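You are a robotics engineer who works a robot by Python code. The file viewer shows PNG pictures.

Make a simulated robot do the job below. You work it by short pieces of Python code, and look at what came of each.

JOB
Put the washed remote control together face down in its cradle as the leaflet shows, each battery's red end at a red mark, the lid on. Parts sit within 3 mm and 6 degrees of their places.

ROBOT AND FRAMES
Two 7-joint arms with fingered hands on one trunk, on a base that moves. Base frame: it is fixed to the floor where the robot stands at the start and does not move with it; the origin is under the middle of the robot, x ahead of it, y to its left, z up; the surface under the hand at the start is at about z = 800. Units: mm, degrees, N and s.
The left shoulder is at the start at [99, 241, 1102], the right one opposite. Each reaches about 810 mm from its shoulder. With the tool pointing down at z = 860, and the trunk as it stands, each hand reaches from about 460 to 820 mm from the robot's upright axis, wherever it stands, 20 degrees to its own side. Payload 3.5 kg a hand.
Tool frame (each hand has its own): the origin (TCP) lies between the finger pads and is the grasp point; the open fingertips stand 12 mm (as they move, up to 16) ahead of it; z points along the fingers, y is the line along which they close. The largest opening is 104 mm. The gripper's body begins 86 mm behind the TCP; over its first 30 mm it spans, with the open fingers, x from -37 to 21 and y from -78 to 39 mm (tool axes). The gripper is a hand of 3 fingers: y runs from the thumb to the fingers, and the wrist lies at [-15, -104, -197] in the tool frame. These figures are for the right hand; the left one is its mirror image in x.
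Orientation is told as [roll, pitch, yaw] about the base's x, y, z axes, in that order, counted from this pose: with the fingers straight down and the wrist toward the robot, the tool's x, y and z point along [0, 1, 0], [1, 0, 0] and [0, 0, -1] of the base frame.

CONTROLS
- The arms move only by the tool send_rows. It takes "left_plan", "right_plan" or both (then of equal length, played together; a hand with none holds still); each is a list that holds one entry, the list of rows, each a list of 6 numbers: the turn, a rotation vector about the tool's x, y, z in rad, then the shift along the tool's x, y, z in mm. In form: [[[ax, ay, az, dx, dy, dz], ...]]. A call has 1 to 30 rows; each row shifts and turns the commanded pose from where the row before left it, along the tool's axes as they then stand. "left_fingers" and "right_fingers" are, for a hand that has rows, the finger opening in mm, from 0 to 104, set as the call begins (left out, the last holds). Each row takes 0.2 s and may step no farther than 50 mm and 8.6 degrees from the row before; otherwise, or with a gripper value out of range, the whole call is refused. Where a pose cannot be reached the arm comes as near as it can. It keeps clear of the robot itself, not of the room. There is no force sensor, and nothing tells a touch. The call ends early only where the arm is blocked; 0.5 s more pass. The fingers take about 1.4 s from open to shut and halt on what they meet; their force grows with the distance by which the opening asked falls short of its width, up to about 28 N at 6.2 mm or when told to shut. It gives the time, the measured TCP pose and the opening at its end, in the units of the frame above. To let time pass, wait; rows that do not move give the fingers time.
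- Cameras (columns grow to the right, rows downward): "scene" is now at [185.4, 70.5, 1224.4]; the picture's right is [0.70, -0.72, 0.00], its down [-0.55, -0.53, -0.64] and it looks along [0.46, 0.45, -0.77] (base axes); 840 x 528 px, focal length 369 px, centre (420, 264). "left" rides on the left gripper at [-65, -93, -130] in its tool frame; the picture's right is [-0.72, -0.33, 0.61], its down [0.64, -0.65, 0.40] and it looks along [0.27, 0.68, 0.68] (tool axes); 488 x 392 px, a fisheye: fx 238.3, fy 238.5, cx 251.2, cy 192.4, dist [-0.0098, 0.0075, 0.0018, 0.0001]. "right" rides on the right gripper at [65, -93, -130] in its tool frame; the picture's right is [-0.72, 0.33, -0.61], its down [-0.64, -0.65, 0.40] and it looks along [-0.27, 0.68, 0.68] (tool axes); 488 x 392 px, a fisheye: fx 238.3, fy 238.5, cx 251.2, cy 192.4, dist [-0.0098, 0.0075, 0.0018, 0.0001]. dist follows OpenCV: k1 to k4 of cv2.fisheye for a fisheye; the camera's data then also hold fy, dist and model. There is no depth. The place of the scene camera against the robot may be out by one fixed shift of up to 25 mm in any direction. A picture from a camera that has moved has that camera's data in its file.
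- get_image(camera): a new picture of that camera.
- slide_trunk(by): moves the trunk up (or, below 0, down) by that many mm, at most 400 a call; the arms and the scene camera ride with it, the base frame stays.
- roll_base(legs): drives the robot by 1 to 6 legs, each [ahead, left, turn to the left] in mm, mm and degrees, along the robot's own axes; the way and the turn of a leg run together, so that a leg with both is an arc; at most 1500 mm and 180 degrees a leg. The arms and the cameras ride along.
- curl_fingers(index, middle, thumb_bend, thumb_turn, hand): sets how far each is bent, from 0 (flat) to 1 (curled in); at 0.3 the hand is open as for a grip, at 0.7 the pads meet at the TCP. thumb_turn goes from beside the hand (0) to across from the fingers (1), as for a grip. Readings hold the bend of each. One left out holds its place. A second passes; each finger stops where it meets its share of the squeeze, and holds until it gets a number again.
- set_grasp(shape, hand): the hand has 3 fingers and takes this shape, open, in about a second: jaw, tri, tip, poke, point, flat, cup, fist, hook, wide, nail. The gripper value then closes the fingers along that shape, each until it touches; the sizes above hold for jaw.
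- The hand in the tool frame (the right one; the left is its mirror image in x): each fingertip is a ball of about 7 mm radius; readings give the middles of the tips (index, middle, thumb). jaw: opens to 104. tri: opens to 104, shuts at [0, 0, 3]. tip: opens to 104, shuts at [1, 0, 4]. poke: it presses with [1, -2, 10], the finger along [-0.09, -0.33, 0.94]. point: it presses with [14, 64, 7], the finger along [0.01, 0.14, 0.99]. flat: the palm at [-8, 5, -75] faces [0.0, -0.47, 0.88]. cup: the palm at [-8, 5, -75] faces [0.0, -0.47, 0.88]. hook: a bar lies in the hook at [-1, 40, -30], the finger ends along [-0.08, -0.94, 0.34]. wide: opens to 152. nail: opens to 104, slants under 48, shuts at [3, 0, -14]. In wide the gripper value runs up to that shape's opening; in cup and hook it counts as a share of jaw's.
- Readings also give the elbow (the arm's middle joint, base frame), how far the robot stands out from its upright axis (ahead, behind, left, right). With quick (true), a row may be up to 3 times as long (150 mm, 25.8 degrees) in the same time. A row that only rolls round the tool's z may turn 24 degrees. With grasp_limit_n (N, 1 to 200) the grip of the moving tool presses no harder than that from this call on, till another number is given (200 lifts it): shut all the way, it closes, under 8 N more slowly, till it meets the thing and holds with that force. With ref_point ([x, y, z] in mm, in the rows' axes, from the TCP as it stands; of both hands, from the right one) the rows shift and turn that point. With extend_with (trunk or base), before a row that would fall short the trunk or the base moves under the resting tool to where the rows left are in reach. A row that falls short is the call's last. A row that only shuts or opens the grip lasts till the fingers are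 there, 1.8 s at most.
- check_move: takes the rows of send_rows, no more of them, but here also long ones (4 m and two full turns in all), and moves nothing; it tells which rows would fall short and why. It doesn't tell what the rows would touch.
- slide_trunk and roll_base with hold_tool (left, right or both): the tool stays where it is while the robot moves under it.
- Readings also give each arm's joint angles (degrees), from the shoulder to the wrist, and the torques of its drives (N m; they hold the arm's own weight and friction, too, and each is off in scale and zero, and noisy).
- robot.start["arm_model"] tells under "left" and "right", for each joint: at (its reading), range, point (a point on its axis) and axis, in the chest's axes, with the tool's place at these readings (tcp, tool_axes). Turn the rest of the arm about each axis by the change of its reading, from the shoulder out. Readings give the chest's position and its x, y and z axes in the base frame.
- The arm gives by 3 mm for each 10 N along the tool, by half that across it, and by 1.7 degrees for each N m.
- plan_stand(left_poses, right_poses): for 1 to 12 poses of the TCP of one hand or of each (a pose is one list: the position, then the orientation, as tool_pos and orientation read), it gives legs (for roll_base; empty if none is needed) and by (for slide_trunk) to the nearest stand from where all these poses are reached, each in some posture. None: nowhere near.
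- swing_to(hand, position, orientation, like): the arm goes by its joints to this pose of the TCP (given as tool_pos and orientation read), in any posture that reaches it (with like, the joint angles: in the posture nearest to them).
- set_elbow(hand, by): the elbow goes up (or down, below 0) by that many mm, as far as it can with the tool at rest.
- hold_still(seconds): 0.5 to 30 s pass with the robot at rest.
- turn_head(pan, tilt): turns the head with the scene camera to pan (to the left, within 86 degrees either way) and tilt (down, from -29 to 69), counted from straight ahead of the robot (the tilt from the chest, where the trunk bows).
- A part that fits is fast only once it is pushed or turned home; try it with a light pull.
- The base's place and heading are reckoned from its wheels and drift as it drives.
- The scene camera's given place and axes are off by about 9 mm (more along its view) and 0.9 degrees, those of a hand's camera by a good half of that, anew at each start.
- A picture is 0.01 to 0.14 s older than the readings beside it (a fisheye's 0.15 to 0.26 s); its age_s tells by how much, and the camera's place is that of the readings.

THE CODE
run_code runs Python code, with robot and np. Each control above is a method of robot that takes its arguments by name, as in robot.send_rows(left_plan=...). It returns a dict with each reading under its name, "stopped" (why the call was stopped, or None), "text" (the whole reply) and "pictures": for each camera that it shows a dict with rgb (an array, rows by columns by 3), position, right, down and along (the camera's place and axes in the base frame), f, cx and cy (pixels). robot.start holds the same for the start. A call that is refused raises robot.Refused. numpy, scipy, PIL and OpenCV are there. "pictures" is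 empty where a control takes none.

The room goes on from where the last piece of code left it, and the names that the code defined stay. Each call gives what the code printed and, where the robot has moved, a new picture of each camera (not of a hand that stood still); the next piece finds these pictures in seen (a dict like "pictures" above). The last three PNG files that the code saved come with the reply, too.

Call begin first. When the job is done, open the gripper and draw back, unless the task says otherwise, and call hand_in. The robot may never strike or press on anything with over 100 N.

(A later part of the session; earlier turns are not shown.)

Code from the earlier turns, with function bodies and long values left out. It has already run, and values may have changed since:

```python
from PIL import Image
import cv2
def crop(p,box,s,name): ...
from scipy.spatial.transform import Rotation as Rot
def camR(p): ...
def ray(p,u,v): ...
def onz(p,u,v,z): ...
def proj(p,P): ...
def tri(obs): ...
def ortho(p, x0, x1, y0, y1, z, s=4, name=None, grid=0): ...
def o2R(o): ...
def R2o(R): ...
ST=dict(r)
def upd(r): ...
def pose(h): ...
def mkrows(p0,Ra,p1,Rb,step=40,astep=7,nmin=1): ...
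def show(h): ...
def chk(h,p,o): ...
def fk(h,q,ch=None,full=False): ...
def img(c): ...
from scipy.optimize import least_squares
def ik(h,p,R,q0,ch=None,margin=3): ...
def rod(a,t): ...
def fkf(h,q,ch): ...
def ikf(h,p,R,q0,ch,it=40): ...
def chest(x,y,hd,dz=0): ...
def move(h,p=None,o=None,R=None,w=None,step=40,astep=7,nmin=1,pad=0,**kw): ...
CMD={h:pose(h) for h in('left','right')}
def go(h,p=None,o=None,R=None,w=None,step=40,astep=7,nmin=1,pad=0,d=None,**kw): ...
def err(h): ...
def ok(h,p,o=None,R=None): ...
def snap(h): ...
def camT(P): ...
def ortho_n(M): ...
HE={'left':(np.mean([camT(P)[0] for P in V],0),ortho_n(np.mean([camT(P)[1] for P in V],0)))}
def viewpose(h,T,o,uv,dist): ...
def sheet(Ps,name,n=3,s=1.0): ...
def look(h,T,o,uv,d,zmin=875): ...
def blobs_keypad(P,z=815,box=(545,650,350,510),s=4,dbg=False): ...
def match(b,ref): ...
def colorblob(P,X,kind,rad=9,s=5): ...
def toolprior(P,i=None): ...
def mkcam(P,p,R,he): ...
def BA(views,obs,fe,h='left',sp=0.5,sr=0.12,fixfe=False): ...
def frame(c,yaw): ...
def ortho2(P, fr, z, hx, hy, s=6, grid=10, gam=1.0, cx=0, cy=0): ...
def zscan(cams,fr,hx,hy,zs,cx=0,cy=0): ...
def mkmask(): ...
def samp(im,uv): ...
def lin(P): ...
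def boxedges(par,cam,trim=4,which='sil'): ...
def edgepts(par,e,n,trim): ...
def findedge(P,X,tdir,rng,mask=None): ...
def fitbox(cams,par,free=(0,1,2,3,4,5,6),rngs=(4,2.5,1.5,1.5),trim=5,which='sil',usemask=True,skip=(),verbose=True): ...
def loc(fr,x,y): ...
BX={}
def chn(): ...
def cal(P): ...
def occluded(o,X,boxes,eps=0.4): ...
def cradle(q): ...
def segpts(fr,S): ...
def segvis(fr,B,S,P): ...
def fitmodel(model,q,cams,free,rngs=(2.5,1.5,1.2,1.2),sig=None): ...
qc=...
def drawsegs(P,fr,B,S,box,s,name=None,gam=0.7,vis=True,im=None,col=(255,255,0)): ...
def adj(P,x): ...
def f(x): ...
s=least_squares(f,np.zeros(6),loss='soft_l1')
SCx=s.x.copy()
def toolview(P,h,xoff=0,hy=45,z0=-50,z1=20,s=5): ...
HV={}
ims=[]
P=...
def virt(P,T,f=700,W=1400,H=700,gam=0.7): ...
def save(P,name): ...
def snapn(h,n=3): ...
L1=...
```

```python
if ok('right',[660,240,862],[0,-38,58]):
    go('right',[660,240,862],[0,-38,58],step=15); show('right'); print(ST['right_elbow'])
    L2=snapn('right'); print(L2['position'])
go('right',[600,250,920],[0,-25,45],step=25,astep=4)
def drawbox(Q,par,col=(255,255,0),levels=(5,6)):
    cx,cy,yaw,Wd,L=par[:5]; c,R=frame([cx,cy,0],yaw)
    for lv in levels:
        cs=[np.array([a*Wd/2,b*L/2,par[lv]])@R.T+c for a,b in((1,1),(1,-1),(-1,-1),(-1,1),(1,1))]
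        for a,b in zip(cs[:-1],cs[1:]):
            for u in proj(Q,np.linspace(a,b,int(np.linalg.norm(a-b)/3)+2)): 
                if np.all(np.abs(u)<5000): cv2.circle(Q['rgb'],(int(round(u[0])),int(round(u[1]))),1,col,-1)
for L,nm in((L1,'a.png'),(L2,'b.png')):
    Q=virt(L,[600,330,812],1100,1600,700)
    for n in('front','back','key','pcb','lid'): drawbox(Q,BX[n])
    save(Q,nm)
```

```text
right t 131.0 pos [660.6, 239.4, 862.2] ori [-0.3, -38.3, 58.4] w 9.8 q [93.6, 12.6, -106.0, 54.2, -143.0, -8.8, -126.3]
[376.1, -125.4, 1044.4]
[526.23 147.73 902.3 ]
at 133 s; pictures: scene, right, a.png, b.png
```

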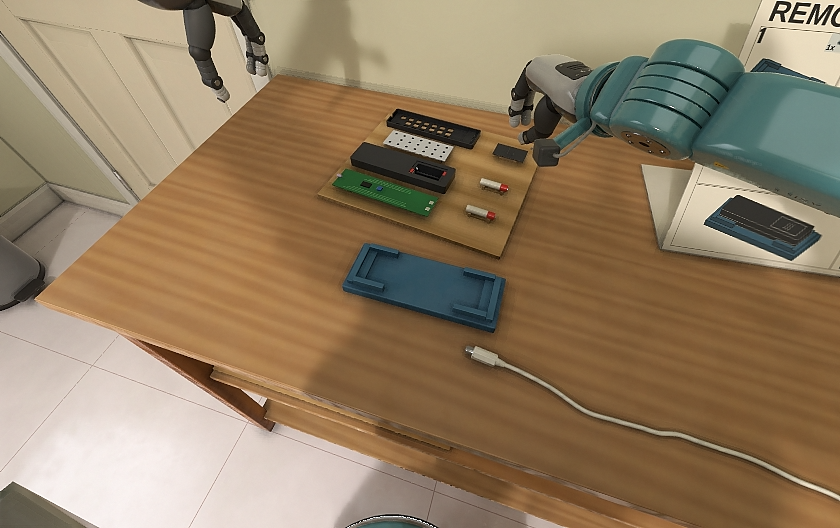

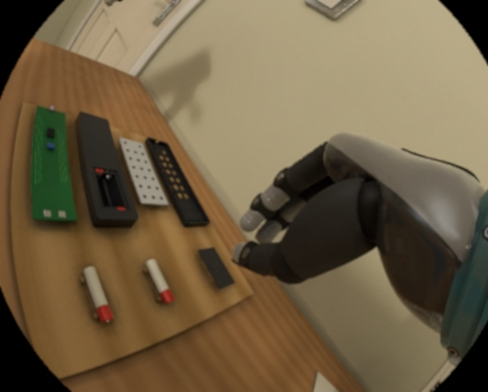

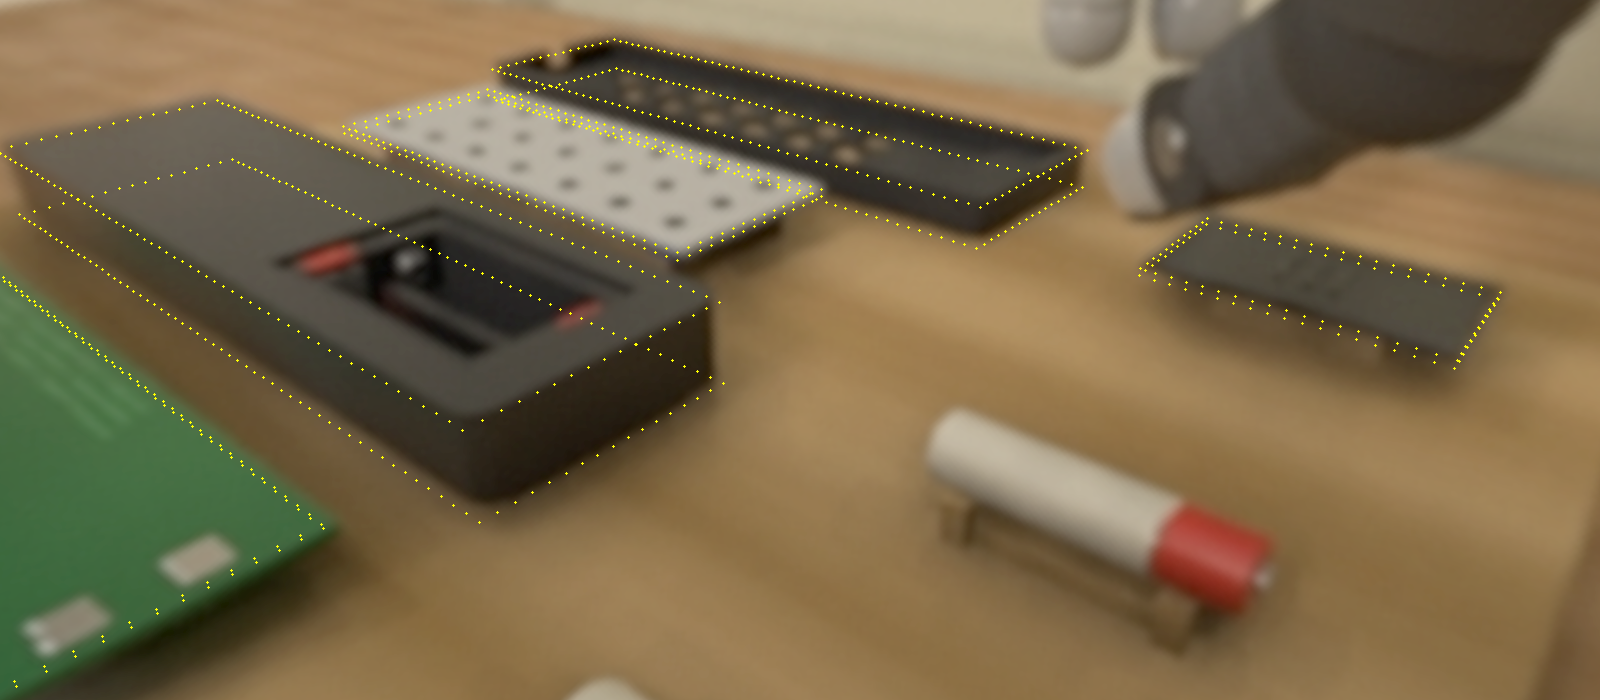

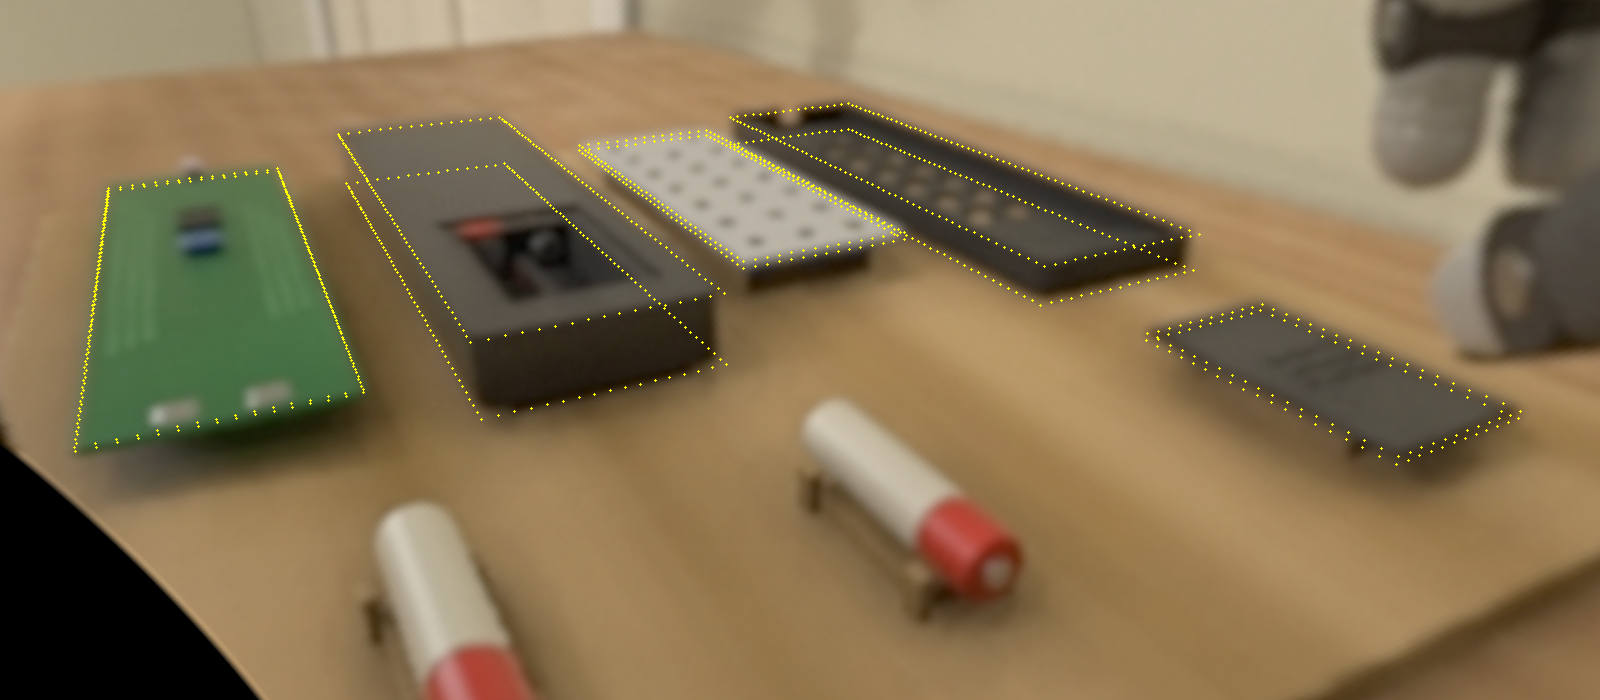

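```python
def part(par):  # pose of top-face centre, dims
    c,R=frame([par[0],par[1],par[5]],par[2]); return dict(c=c,R=R,W=par[3],L=par[4],H=max(par[5]-par[6],0.5))
PT={n:part(BX[n]) for n in('front','back','key','pcb','lid','board')}
def partsegs(pt,P,trim=5,step=4):
    o=pt['R'].T@(np.array(P['position'])-pt['c']); hf=(pt['W']/2,pt['L']/2); X=[];D=[]
    for ax in(0,1):
        for sg in(1,-1):
            facing=o[ax]*sg>hf[ax]; n=max(4,int(2*hf[1-ax]/step)); x=np.zeros((n,3)); x[:,ax]=sg*hf[ax]; x[:,1-ax]=np.linspace(-1,1,n)*(hf[1-ax]-trim); x[:,2]=-pt['H'] if facing else 0
            X.append(x); d=np.zeros((n,3)); d[:,1-ax]=1; D.append(d)
    return np.concatenate(X),np.concatenate(D)
def handspheres(h):
    t=np.array(ST[h+'_fingertips']); S=[]; m=-1 if h=='right' else 1
    for k,tip in enumerate(t):
        if k<2: chain=[tip,tip+[0,7.5,-11],tip+[0,14,-36],np.array([m*(-8 if k==0 else 16),40,-85])]; rs=[8.5,9.5,10,11]
        else: chain=[tip,tip+[0,-10,-19],tip+[0,-14,-52],np.array([m*-8,-30,-95])]; rs=[9,10.5,13,18]
        for a,b,ra,rb in zip(chain[:-1],chain[1:],rs[:-1],rs[1:]):
            for s in np.linspace(0,1,6): S.append([*(a+(b-a)*s),ra+(rb-ra)*s])
    for y,z in((30,-85),(10,-97),(-10,-110),(-30,-122),(-50,-140),(-70,-160),(-90,-180),(-104,-197)):
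        for x in(-5,12): S.append([m*x,y,z,24 if y>-40 else 42])
    S=np.array(S); p,R=CMD[h]; S[:,:3]=S[:,:3]@R.T+p; return S
def sphocc(o,X,S):
    d=X-o; L=np.linalg.norm(d,axis=1); d=d/L[:,None]; v=S[:,:3]-o; t=d@v.T; d2=(v**2).sum(1)[None]-t**2
    return ((d2<(S[:,3]+1)[None]**2)&(t>0)&(t<L[:,None]+S[None,:,3])).any(1)
def partocc(o,X,pts):
    occ=np.zeros(len(X),bool)
    for pt in pts:
        occ|=occluded(pt['R'].T@(o-pt['c']),(X-pt['c'])@pt['R'],[(-pt['W']/2-1,pt['W']/2+1,-pt['L']/2-1,pt['L']/2+1,-pt['H']-0.5,0.5)])
    return occ
def tag(P):
    P['sph']=np.concatenate([handspheres(h) for h in('left','right')]); return P
def visible(P,X,others=()):
    o=np.array(P['position']); v=~partocc(o,X,others)
    if 'sph' in P: v&=~sphocc(o,X,P['sph'])
    return v
def border(P):
    if P.get('model')!='fisheye': return None
    yy,xx=np.mgrid[:392,:488]; return (np.hypot(xx-251,yy-192)>250).astype(np.uint8)
def register(P,static,held=(),rngs=(2.5,1.5,1.2),sp=0.45,sr=0.1,usecr=True,verbose=True):
    x=np.zeros(6); Q=P
    for rng in rngs:
        Xs=[];Ds=[]
        for n in static:
            pt=PT[n]; X,D=partsegs(pt,Q,step=8 if n=='board' else 4); X=X@pt['R'].T+pt['c']; v=visible(Q,X,[PT[m] for m in list(static)+list(held) if m not in(n,'board')]); Xs.append(X[v]);Ds.append((D@pt['R'].T)[v])
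        if usecr:
            fr,B,S_=cradle(qc); _,X,D=segpts(fr,S_); v=segvis(fr,B,S_,Q)&visible(Q,X,[PT[m] for m in list(static)+list(held) if m!='board'])&(X[:,2]>805); Xs.append(X[v]);Ds.append(D[v])
        X=np.concatenate(Xs);D=np.concatenate(Ds); fw=(X-Q['position'])@np.array(Q['along'])>20; X=X[fw];D=D[fw]
        uv,nv,g=findedge(Q,X,D,rng,border(Q))
        f=lambda x: np.r_[((proj(adj(P,x),X)-uv)*nv).sum(1)[g]/0.5,x[:3]/sp,x[3:]/sr]
        s=least_squares(f,x,loss='cauchy',f_scale=1.0); x=s.x; Q=adj(P,x)
    if verbose: print('reg',P.get('h','scene'),x,'n',g.sum(),'med',np.round(np.median(np.abs(s.fun[:-6]))*0.5,2))
    Q['dx']=x; return Q
def tooltrue(Q):
    c,Rc=HE[Q['h']]; R=camR(Q)@Rc.T; return np.array(Q['position'])-R@c,R
def fitpart(pt,cams,others=(),rngs=(3,2,1.3,1.2),sig=(3,3,3,3,3,3),verbose=True,filt=None):
    x=np.zeros(6)
    def mv(x):
        q=dict(pt); q['c']=pt['c']+pt['R']@x[:3]; q['R']=pt['R']@Rot.from_rotvec(np.radians(x[3:])).as_matrix(); return q
    for rng in rngs:
        q=mv(x); M=[]
        for P in cams:
            Xl,D=partsegs(q,P,step=min(4,pt['W']/12),trim=pt.get('trim',5)); X=Xl@q['R'].T+q['c']; uv,nv,g=findedge(P,X,D@q['R'].T,rng,border(P)); g&=visible(P,X,others)
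            if filt: g&=filt(Xl,P)
            M.append((P,Xl,uv,nv,g))
        def f(x):
            q=mv(x); return np.concatenate([((proj(P,Xl@q['R'].T+q['c'])-uv)*nv).sum(1)[g]/0.4 for P,Xl,uv,nv,g in M]+[x/np.array(sig)])
        s=least_squares(f,x,loss='cauchy',f_scale=1.0); x=s.x
    if verbose: print('fit',x,'n',[int(m[4].sum()) for m in M],'med',np.round(np.median(np.abs(s.fun[:-6]))*0.4,2))
    return mv(x)
def overlay(P,pts,T=None,f=1200,W=1300,H=700,cr=False,extra=None,gam=0.7):
    Q=virt(P,pts[0]['c'] if T is None else T,f,W,H,gam)
    for pt in pts:
        X,_=partsegs(pt,P,trim=2,step=3); X=X@pt['R'].T+pt['c']
        for u,v in zip(proj(Q,X),visible(P,X)):
            if np.all(np.abs(u)<5000): cv2.circle(Q['rgb'],(int(round(u[0])),int(round(u[1]))),1,(255,255,0) if v else (255,0,0),-1)
    if cr:
        fr,B,S_=cradle(qc); X=segpts(fr,S_)[1]; v=segvis(fr,B,S_,P)&visible(P,X,pts)
        for u in proj(Q,X[v]): cv2.circle(Q['rgb'],(int(round(u[0])),int(round(u[1]))),1,(0,255,255),-1)
    if extra is not None:
        for u in proj(Q,np.array(extra)): cv2.circle(Q['rgb'],(int(round(u[0])),int(round(u[1]))),1,(0,255,0),-1)
    return Q['rgb']
def scene(n=2):
    A=[dict(img('scene')) for _ in range(n)]; P=A[0]; P['rgb']=np.mean([a['rgb'] for a in A],0).round().astype(np.uint8); return tag(adj(P,SCx))
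def hand(h,n=2): return tag(snapn(h,n))
def desc(pt,fr=None):
    if fr is None: fr=(np.zeros(3),np.eye(3))
    return np.round(fr[1].T@(pt['c']-fr[0]),2),np.round(Rot.from_matrix(fr[1].T@pt['R']).as_euler('xyz',degrees=True),2)
go('right',[470,110,940],[0,0,40],step=30,astep=5); show('right')
pf=PT['front']; gp=pf['c']+pf['R']@[0,-1.5,0]
if ok('left',[gp[0],gp[1],880],[0,0,6.1]) and ok('left',[gp[0],gp[1],819],[0,0,6.1]):
    go('left',[gp[0],gp[1],880],[0,0,6.1],w=52); go('left',[gp[0],gp[1],845],step=20); show('left'); print(err('left'))
    ALL=['front','back','key','pcb','lid','board']
    P=register(hand('left'),ALL); p,R=tooltrue(P); print(p-CMD['left'][0],R2o(R))
    Sx=register(scene(),ALL,rngs=(4,2,1.2),sp=2,sr=0.3)
    save(overlay(P,[PT[n] for n in ALL[:5]],T=[650,400,816],f=800),'a.png')
```

```text
right t 134.7 pos [469.9, 109.6, 940.5] ori [-0.2, -0.3, 39.9] w 9.8 q [113.6, 36.0, -95.5, 115.3, -111.7, 63.1, -125.1]
left t 137.5 pos [679.6, 428.2, 842.8] ori [0.0, -0.1, 6.2] w 51.4 q [96.0, 14.9, -87.8, 30.4, 75.5, -48.8, 18.0]
(array([ 0.3,  0.8, -2.2]), array([ 0.01, -0.1 ,  0.1 ]))
reg left [-0.56  0.43 -0.52  0.01 -0.02  0.01] n 246 med 0.1
[-0.27  0.57 -1.58] [ 0.03 -0.08  6.2 ]
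reg scene [-1.96 -0.43 -2.36 -0.15 -0.33  0.04] n 624 med 0.12
at 138 s; pictures: scene, right, left, a.png
```

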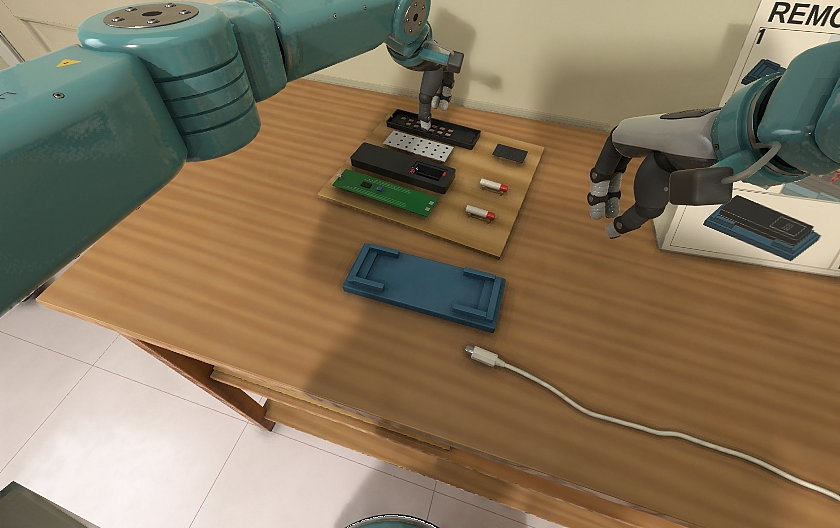

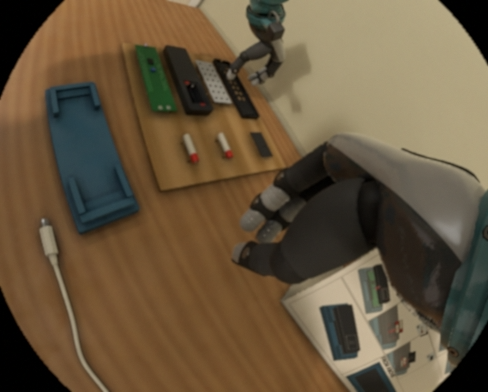

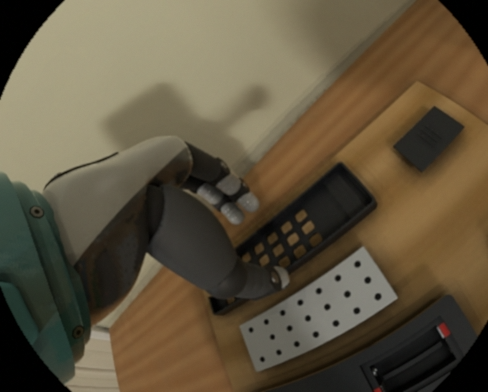

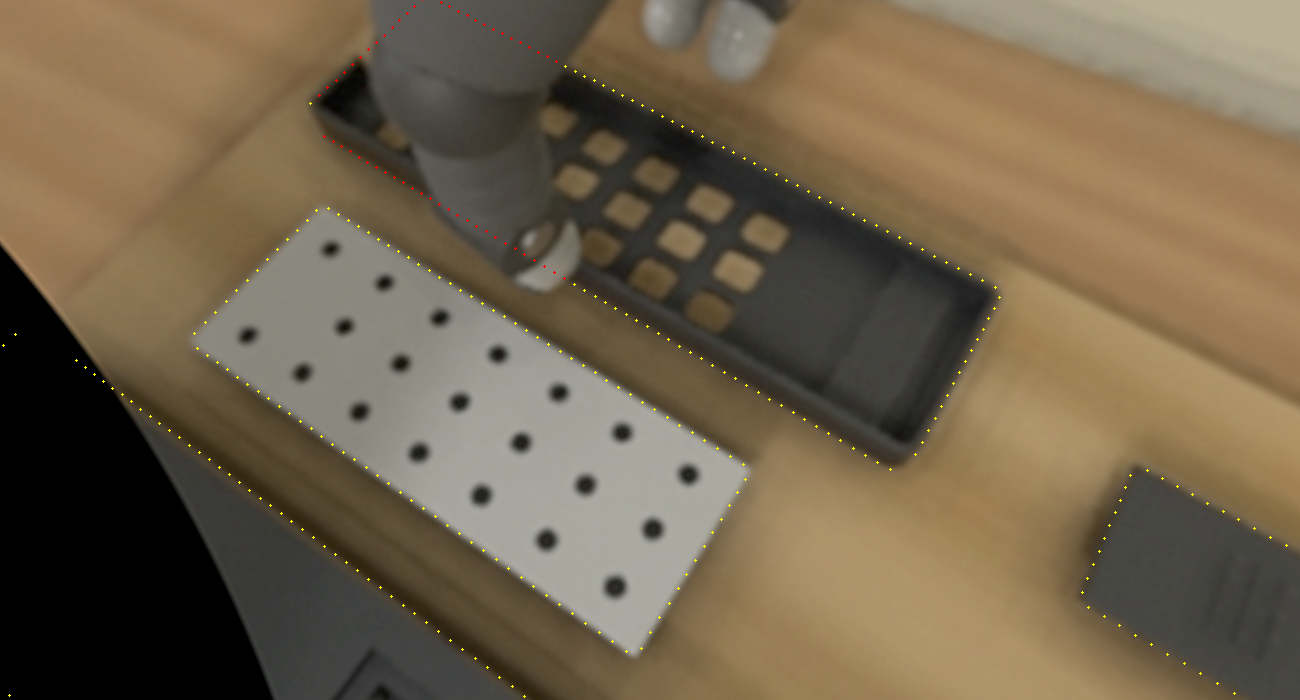

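```python
def tipsw(p,R,h='left'): return np.array(ST[h+'_fingertips'])@R.T+p
def where(static,held=(),h='left',rel=None):
    P=register(hand(h),static,held); p,R=tooltrue(P); print('true-cmd',p-CMD[h][0],'true',p,R2o(R))
    if rel is not None: print('tips rel',np.round((tipsw(p,R,h)-rel['c'])@rel['R'],1).tolist(),'w',ST[h+'_width'])
    return P,p,R
go('left',[gp[0]+0.2,gp[1]-0.4,832],step=8)
P,p,R=where(ALL,rel=PT['front'])
```

```text
reg left [-0.09  0.31  0.05 -0.02 -0.03  0.04] n 234 med 0.11
true-cmd [-0.59  0.83 -1.21] true [678.86 427.81 830.79] [ 0.04 -0.08  6.2 ]
tips rel [[33.3, -7.2, 9.7], [33.2, 10.6, 10.9], [-34.4, -1.2, 11.1]] w 51.4
at 139 s; pictures: scene, left
```

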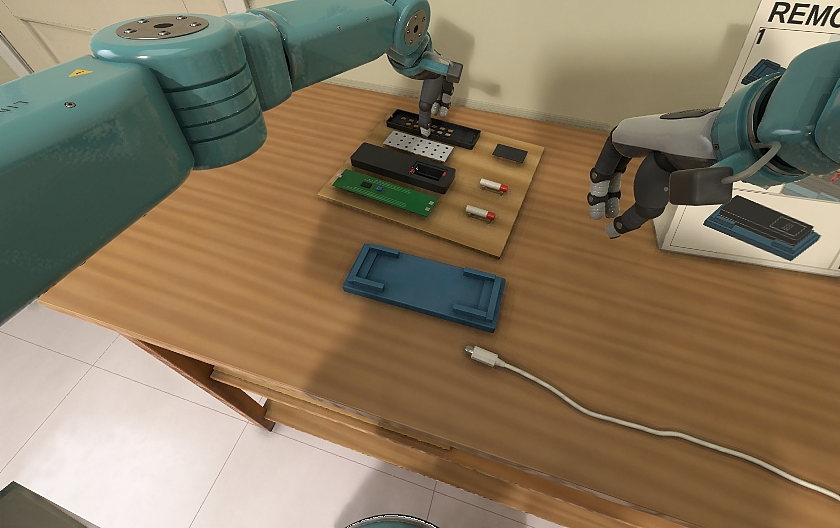

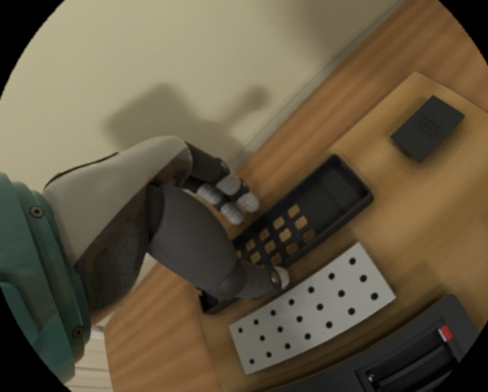

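```python
go('left',d=[1.0,0,0]); go('left',d=[0,0,-11.4],step=4)
P,p,R=where(ALL,rel=PT['front'])
k=fitpart(PT['key'],[P],sig=(2,2,.1,.1,.1,2))
save(overlay(P,[PT[n] for n in ALL[:5]],T=[670,420,816],f=1200),'a.png')
```

```text
reg left [-0.26  0.31  0.3  -0.02 -0.04  0.01] n 218 med 0.15
true-cmd [ 0.25 -0.05 -0.85] true [680.7  426.94 819.75] [-0.01 -0.09  6.19]
tips rel [[35.0, -8.2, -1.4], [35.0, 9.6, -0.2], [-32.7, -2.3, 0.0]] w 51.5
fit [ 0.09  0.11 -0.44 -0.09 -0.01  0.05] n [78] med 0.06
at 141 s; pictures: scene, left, a.png
```

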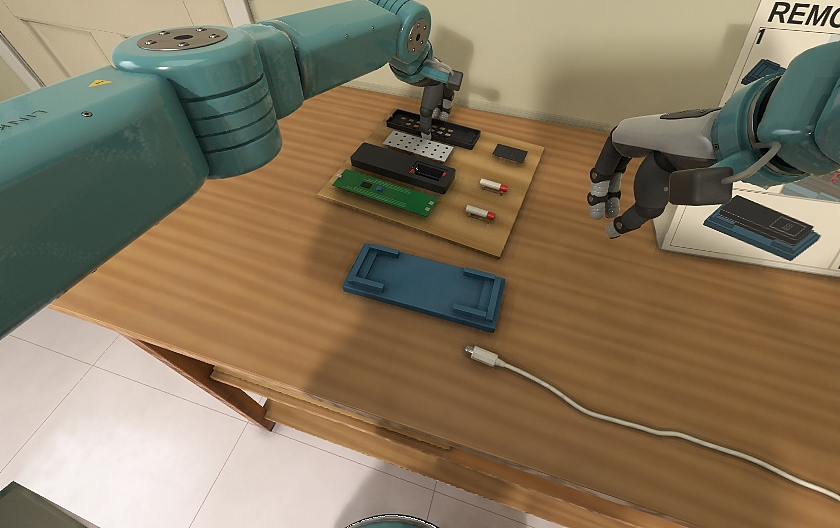

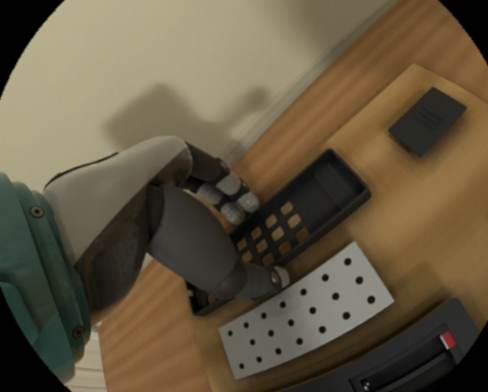

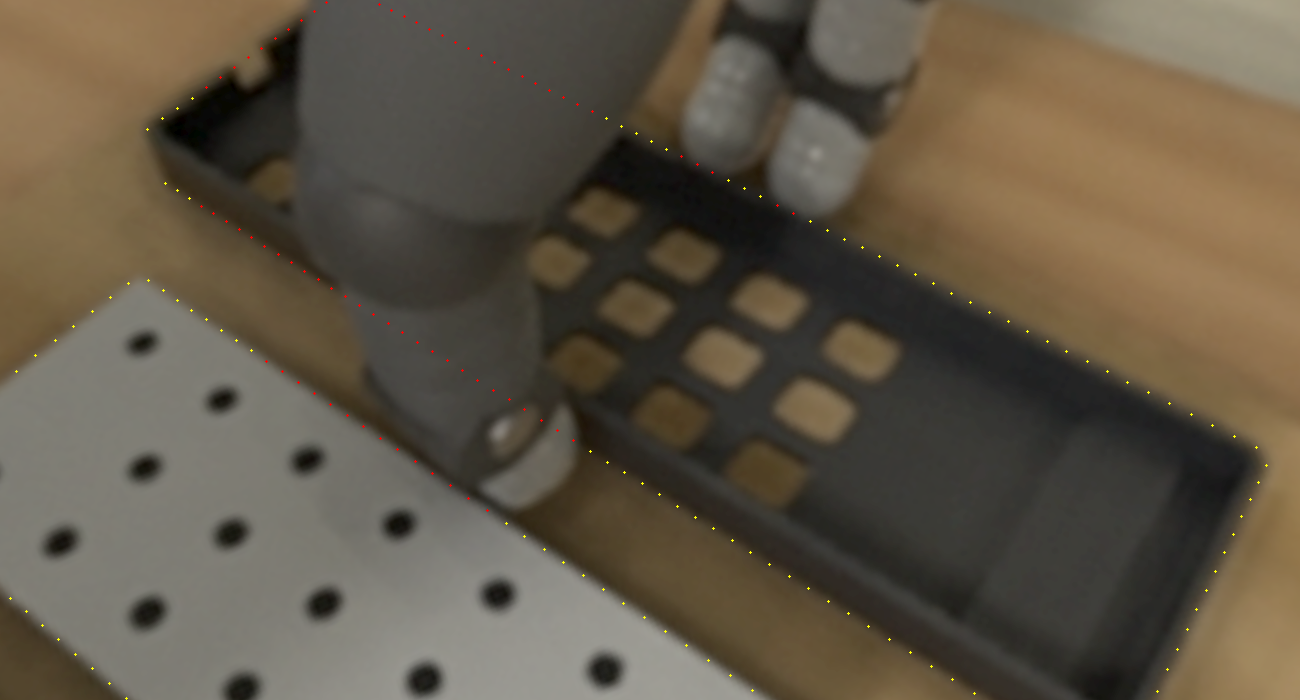

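```python
go('left',d=[-0.6,0,-1.0])
go('left',w=0,grasp_limit_n=8); print(ST['left_width'],ST['left_fingertips'])
ST1=['back','key','pcb','lid','board']
P,p,R=where(ST1,['front'],rel=PT['front'])
f1=fitpart(PT['front'],[P],sig=(2,2,.3,.5,.5,2)); print(desc(f1))
go('left',d=[0,0,12],step=4); go('left',d=[0,0,28],step=10)
def inhand(pt,p,R): return dict(pt,c=R.T@(pt['c']-p),R=R.T@pt['R'])
def toworld(ih,p,R): return dict(ih,c=p+R@ih['c'],R=R@ih['R'])
IH=inhand(f1,p,R)
PT['front']=toworld(IH,*CMD['left'])
P,p,R=where(ST1,['front'])
Sx=register(scene(),ST1,['front'],rngs=(4,2,1.2),sp=2,sr=0.3)
PT['front']=fitpart(toworld(IH,p,R),[P,Sx]); print(desc(PT['front']),ST['left_width'])
save(overlay(P,[PT['front']],f=1000),'a.png')
```

```text
43.9 [[-5.6, 28.4, 5.1], [10.6, 29.5, 4.2], [0.2, -32.1, 3.1]]
reg left [-0.44  0.7   0.07  0.05 -0.03  0.06] n 172 med 0.1
true-cmd [-0.72  0.93  0.13] true [679.13 427.91 819.73] [ 0.09 -0.09  6.24]
tips rel [[28.1, -6.7, 0.3], [29.4, 9.7, -0.8], [-30.3, -1.1, 0.5]] w 44.1
fit [-1.36  0.11  0.99  0.13  0.11  0.4 ] n [60] med 0.06
(array([677.73, 428.84, 817.34]), array([0.13, 0.1 , 6.48]))
reg left [-0.71  0.17 -0.04 -0.01 -0.01  0.04] n 184 med 0.09
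true-cmd [-0.37  0.1  -1.27] true [679.48 427.09 858.33] [ 0.04 -0.11  6.21]
reg scene [-2.16 -0.38 -2.3  -0.16 -0.34  0.03] n 557 med 0.13
fit [ 0.41 -0.12 -0.44 -0.07 -0.13  0.01] n [59, 87] med 0.07
(array([678.5 , 427.94, 855.51]), array([ 0.01, -0.05,  6.45])) 43.7
at 145 s; pictures: scene, left, a.png
```

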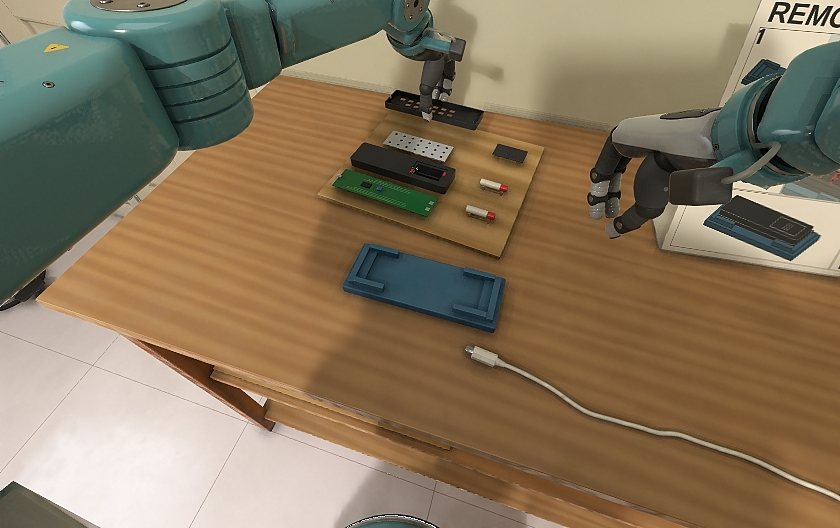

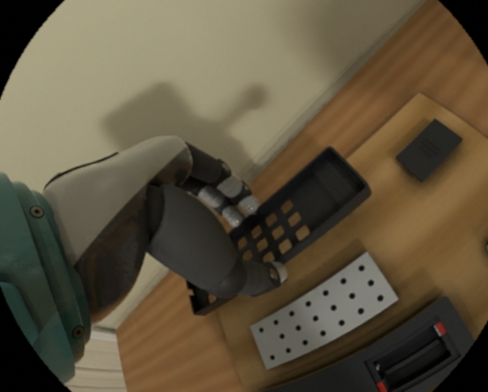

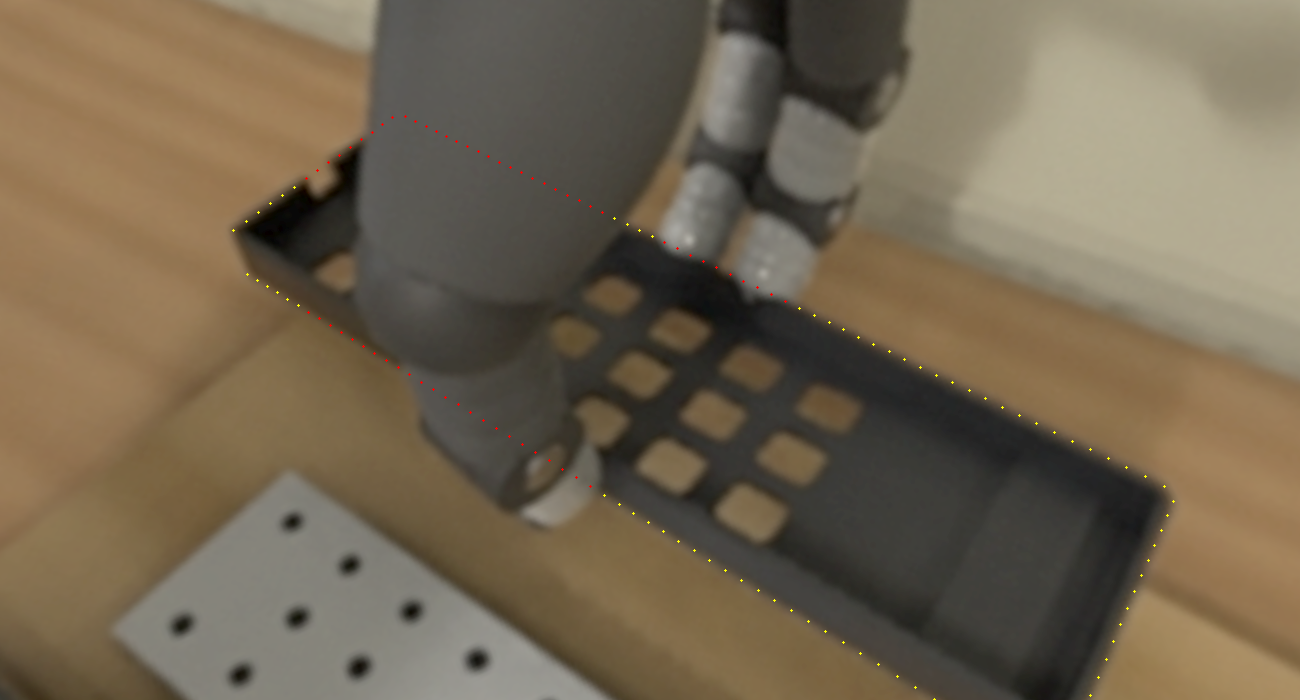

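```python
IH=inhand(PT['front'],p,R); print(IH['c'])
FC=frame([qc[0],qc[1],0],qc[2])
def toolfor(ih,c,Rp):
    R=Rp@ih['R'].T; return np.array(c)-R@ih['c'],R
def cr(x,y,z): return FC[0]+FC[1]@[x,y,z]
def measure(n,static,others=(),hs=('left','right'),sig=(2,2,2,2,2,2),rngs=(3,2,1.3,1.2),usescene=True):
    global IH
    PT[n]=toworld(IH,*CMD['left'])
    cams=[register(hand(h),static,[n]) for h in hs]; p,R=tooltrue(cams[0]); print('true-cmd',p-CMD['left'][0])
    if usescene: cams.append(register(scene(),static,[n],rngs=(4,2,1.2),sp=2,sr=0.3))
    PT[n]=fitpart(toworld(IH,p,R),cams,others=[PT[m] for m in others],sig=sig,rngs=rngs); IH=inhand(PT[n],p,R)
    print(n,'in cradle frame',desc(PT[n],FC),'in hand',IH['c'],'w',ST['left_width'])
    return cams
go('left',d=[0,0,20],step=15)
tp,tR=toolfor(IH,cr(0,0,880),FC[1]); tp2,_=toolfor(IH,cr(0,0,826),FC[1])
if ok('left',tp,R=tR):
    go('left',tp,R=tR,step=20,astep=3); print(ok('left',tp2,R=tR))
    go('left',d=[0,0,-38],step=10); show('left')
    cams=measure('front',ST1)
    sheet([overlay(P,[PT['front']],f=f,W=900,H=600,cr=True) for P,f in zip(cams,(650,900,1700))],'a.png',n=2)
```

```text
[ 0.95 -0.89  2.82]
True
left t 150.7 pos [379.9, 272.9, 844.3] ori [0.2, 0.0, 12.7] w 43.7 q [102.6, 36.1, -103.4, 133.2, 44.5, -89.7, 105.6]
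reg left [ 0.14 -0.16  0.2   0.05  0.03  0.  ] n 159 med 0.18
reg right [-0.12 -0.1  -0.09 -0.1  -0.08 -0.05] n 341 med 0.17
true-cmd [-0.76  0.71 -0.85]
reg scene [-1.09 -1.47 -2.5   0.04 -0.24 -0.01] n 234 med 0.1
fit [-0.72  1.85  1.14 -1.91  2.59 -1.02] n [52, 38, 35] med 0.24
front in cradle frame (array([ -1.29,   2.71, 842.3 ]), array([-1.83,  2.6 , -1.11])) in hand [ 2.8  -1.61  1.68] w 43.0
at 152 s; pictures: scene, left, a.png
```

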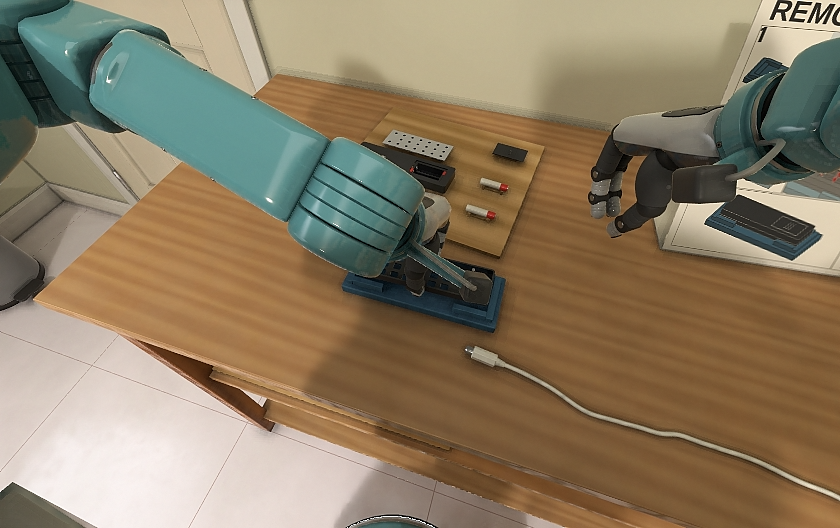

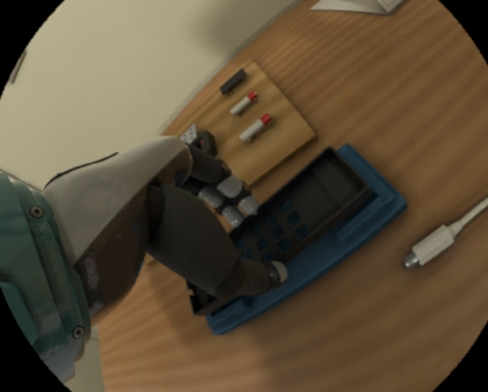

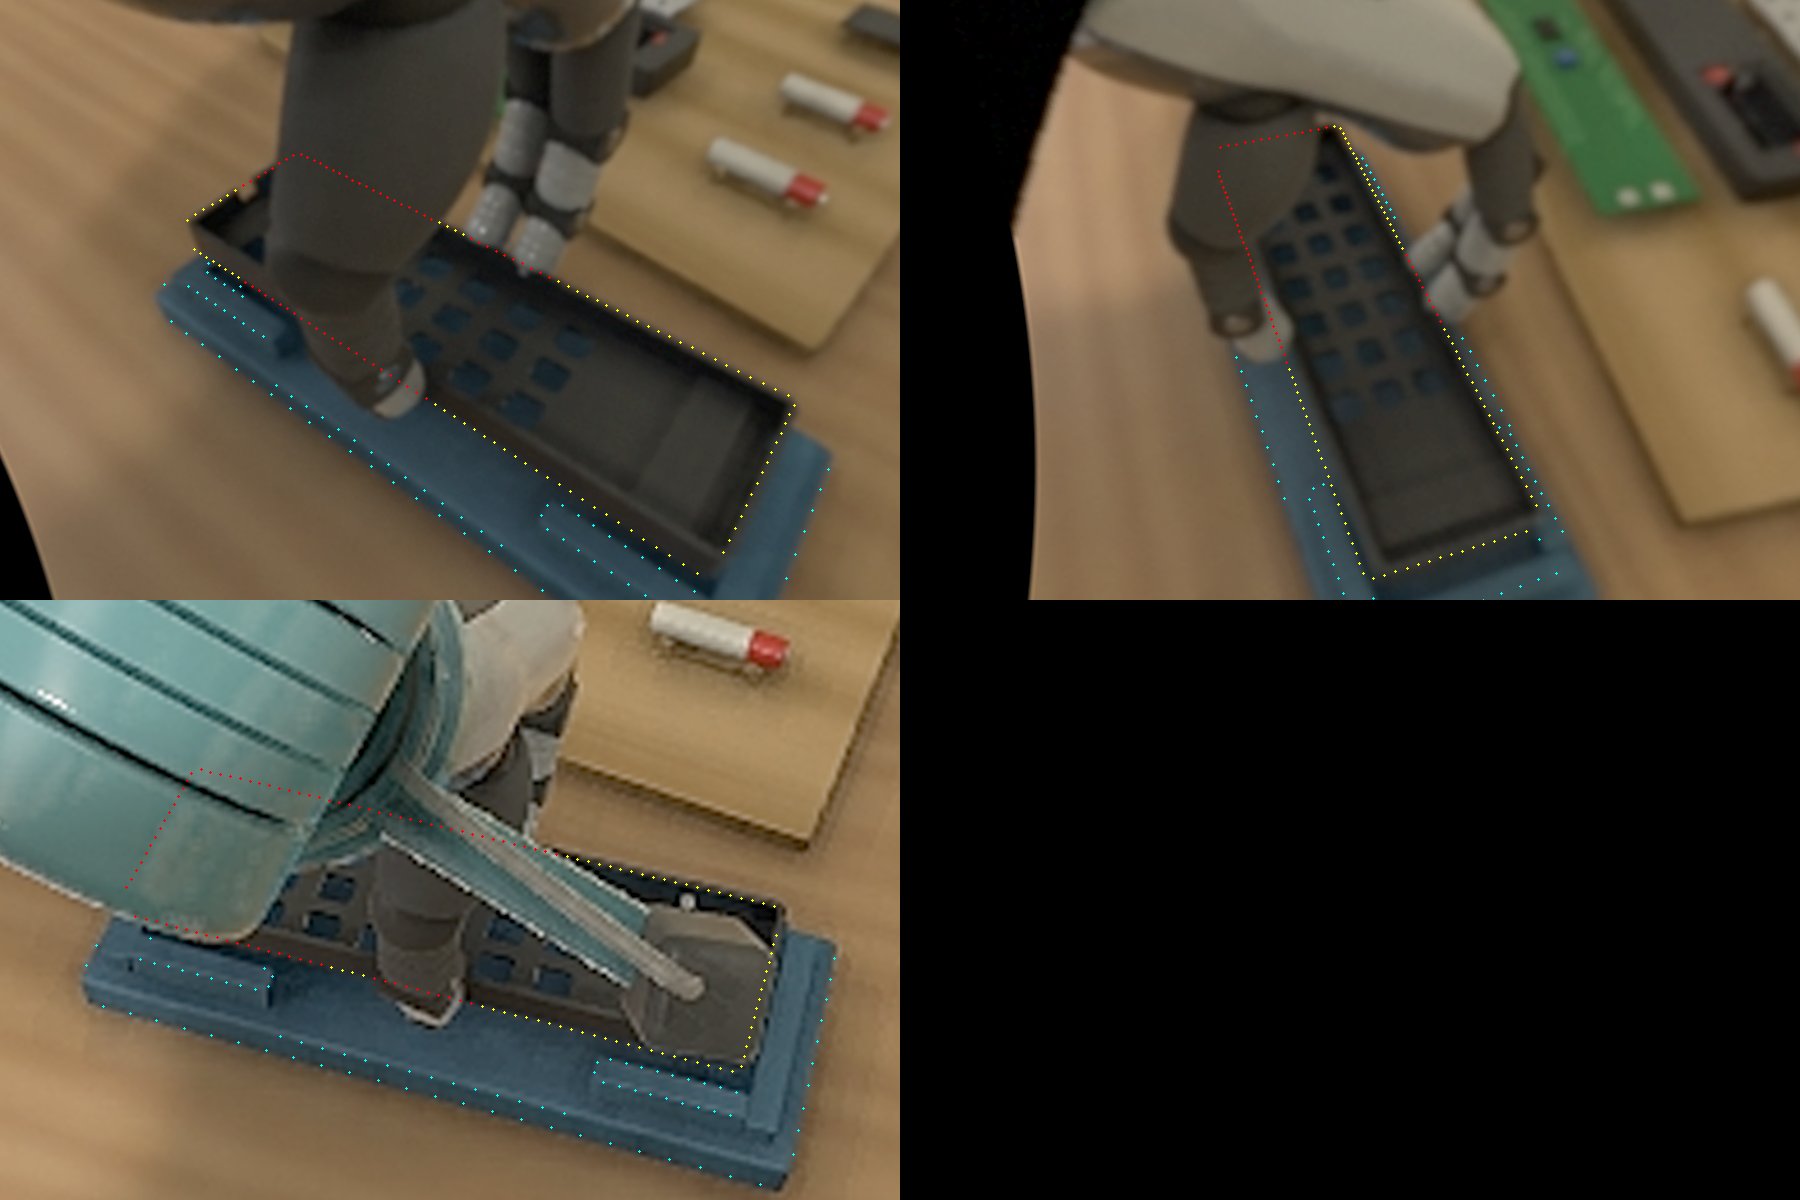

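```python
MODE=['rgb']
def lin(P):
    key='lin'+MODE[0]
    if key not in P:
        a=cv2.GaussianBlur(P['rgb'].astype(np.float32),(0,0),0.6)
        if MODE[0]=='chroma':
            a=(a-a.mean(2,keepdims=True))*1.6
        P[key]=a
    return P[key]
class mode:
    def __init__(s,m): s.m=m
    def __enter__(s): s.o=MODE[0]; MODE[0]=s.m
    def __exit__(s,*a): MODE[0]=s.o
Ppick=P0=None
IH0=inhand(f1,*tooltrue(cams[0]))
IHa=dict(IH); IHa['c']=np.array([0.95,-0.89,2.82]); IHa['R']=o2R([0.04,-0.11,6.21]).T@Rot.from_euler('xyz',[0.01,-0.05,6.45],degrees=True).as_matrix()
p,R=tooltrue(cams[0]); g0=toworld(IHa,p,R); print(desc(g0,FC))
with mode('chroma'):
    g1=fitpart(g0,cams[:2],rngs=(2,1.5,1.2),sig=(2,2,2,2,2,2)); print(desc(g1,FC))
sheet([overlay(P,[g],f=f,W=900,H=600,gam=0.55) for g in (g0,g1) for P,f in zip(cams[:2],(750,1000))],'a.png',n=2)
```

```text
(array([ -0.58,   0.87, 841.15]), array([ 0.11,  0.03, -0.06]))
fit [-0.14 -0.5   0.2   0.73 -0.68  0.49] n [52, 18] med 0.15
(array([ -0.73,   0.36, 841.35]), array([ 0.83, -0.65,  0.42]))
at 152 s; pictures: a.png
```

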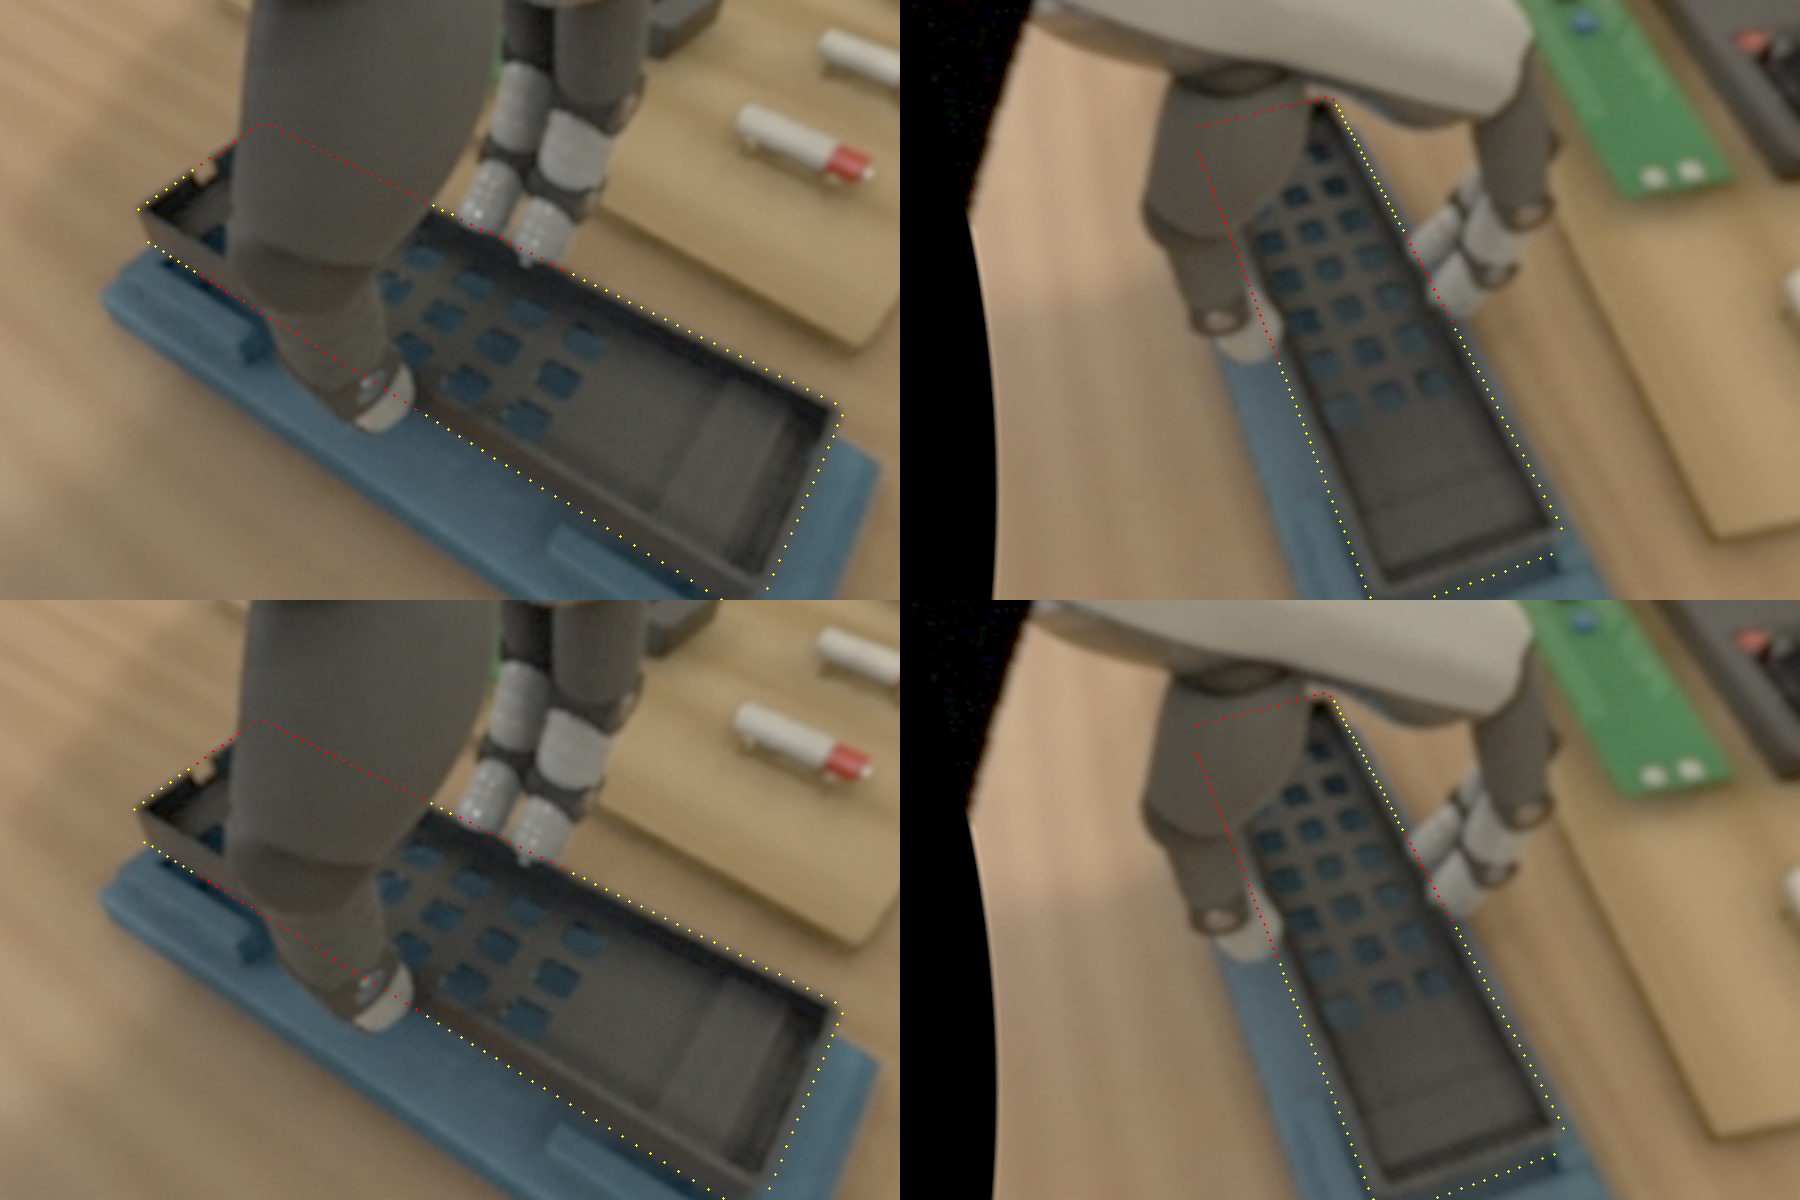

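```python
IH=IHa
def gocr(dx=0,dy=0,dz=0,dyaw=0,step=3,**kw):
    p0,R0_=CMD['left']; Rz=Rot.from_euler('z',dyaw,degrees=True).as_matrix()
    return go('left',p0+FC[1]@[dx,dy,dz],R=Rz@R0_,step=step,**kw)
def track(n,static,h2=True):
    PT[n]=toworld(IH,*CMD['left'])
    cams=[register(hand('left'),static,[n])]; p,R=tooltrue(cams[0])
    if h2: cams.append(register(hand('right'),static,[n]))
    PT[n]=toworld(IH,p,R); print('true-cmd',p-CMD['left'][0],n,desc(PT[n],FC),'w',ST['left_width'])
    return cams
gocr(0.6,-0.7,-7.5)
cams=track('front',ST1)
with mode('chroma'):
    g1=fitpart(PT['front'],cams[:2],rngs=(2,1.5,1.2),sig=(1,1,1,.5,.5,.5)); print(desc(g1,FC))
sheet([overlay(P,[PT['front']],T=cr(0,-30,825),f=f,W=900,H=700,gam=0.55,cr=True) for P,f in zip(cams[:2],(850,1300))],'a.png',n=2)
```

```text
reg left [-0.18 -0.57 -0.26  0.05  0.12 -0.04] n 160 med 0.18
reg right [-0.66 -0.25 -0.25 -0.07 -0.13 -0.07] n 371 med 0.17
true-cmd [-0.56 -0.24 -0.76] front (array([ -0.01,  -0.8 , 833.74]), array([ 0.14,  0.08, -0.09])) w 43.7
fit [-1.36 -0.26  0.78  1.09 -3.39  0.83] n [46, 12] med 0.16
(array([ -1.37,  -1.06, 834.53]), array([ 1.21, -3.31,  0.7 ]))
at 154 s; pictures: scene, left, a.png
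```

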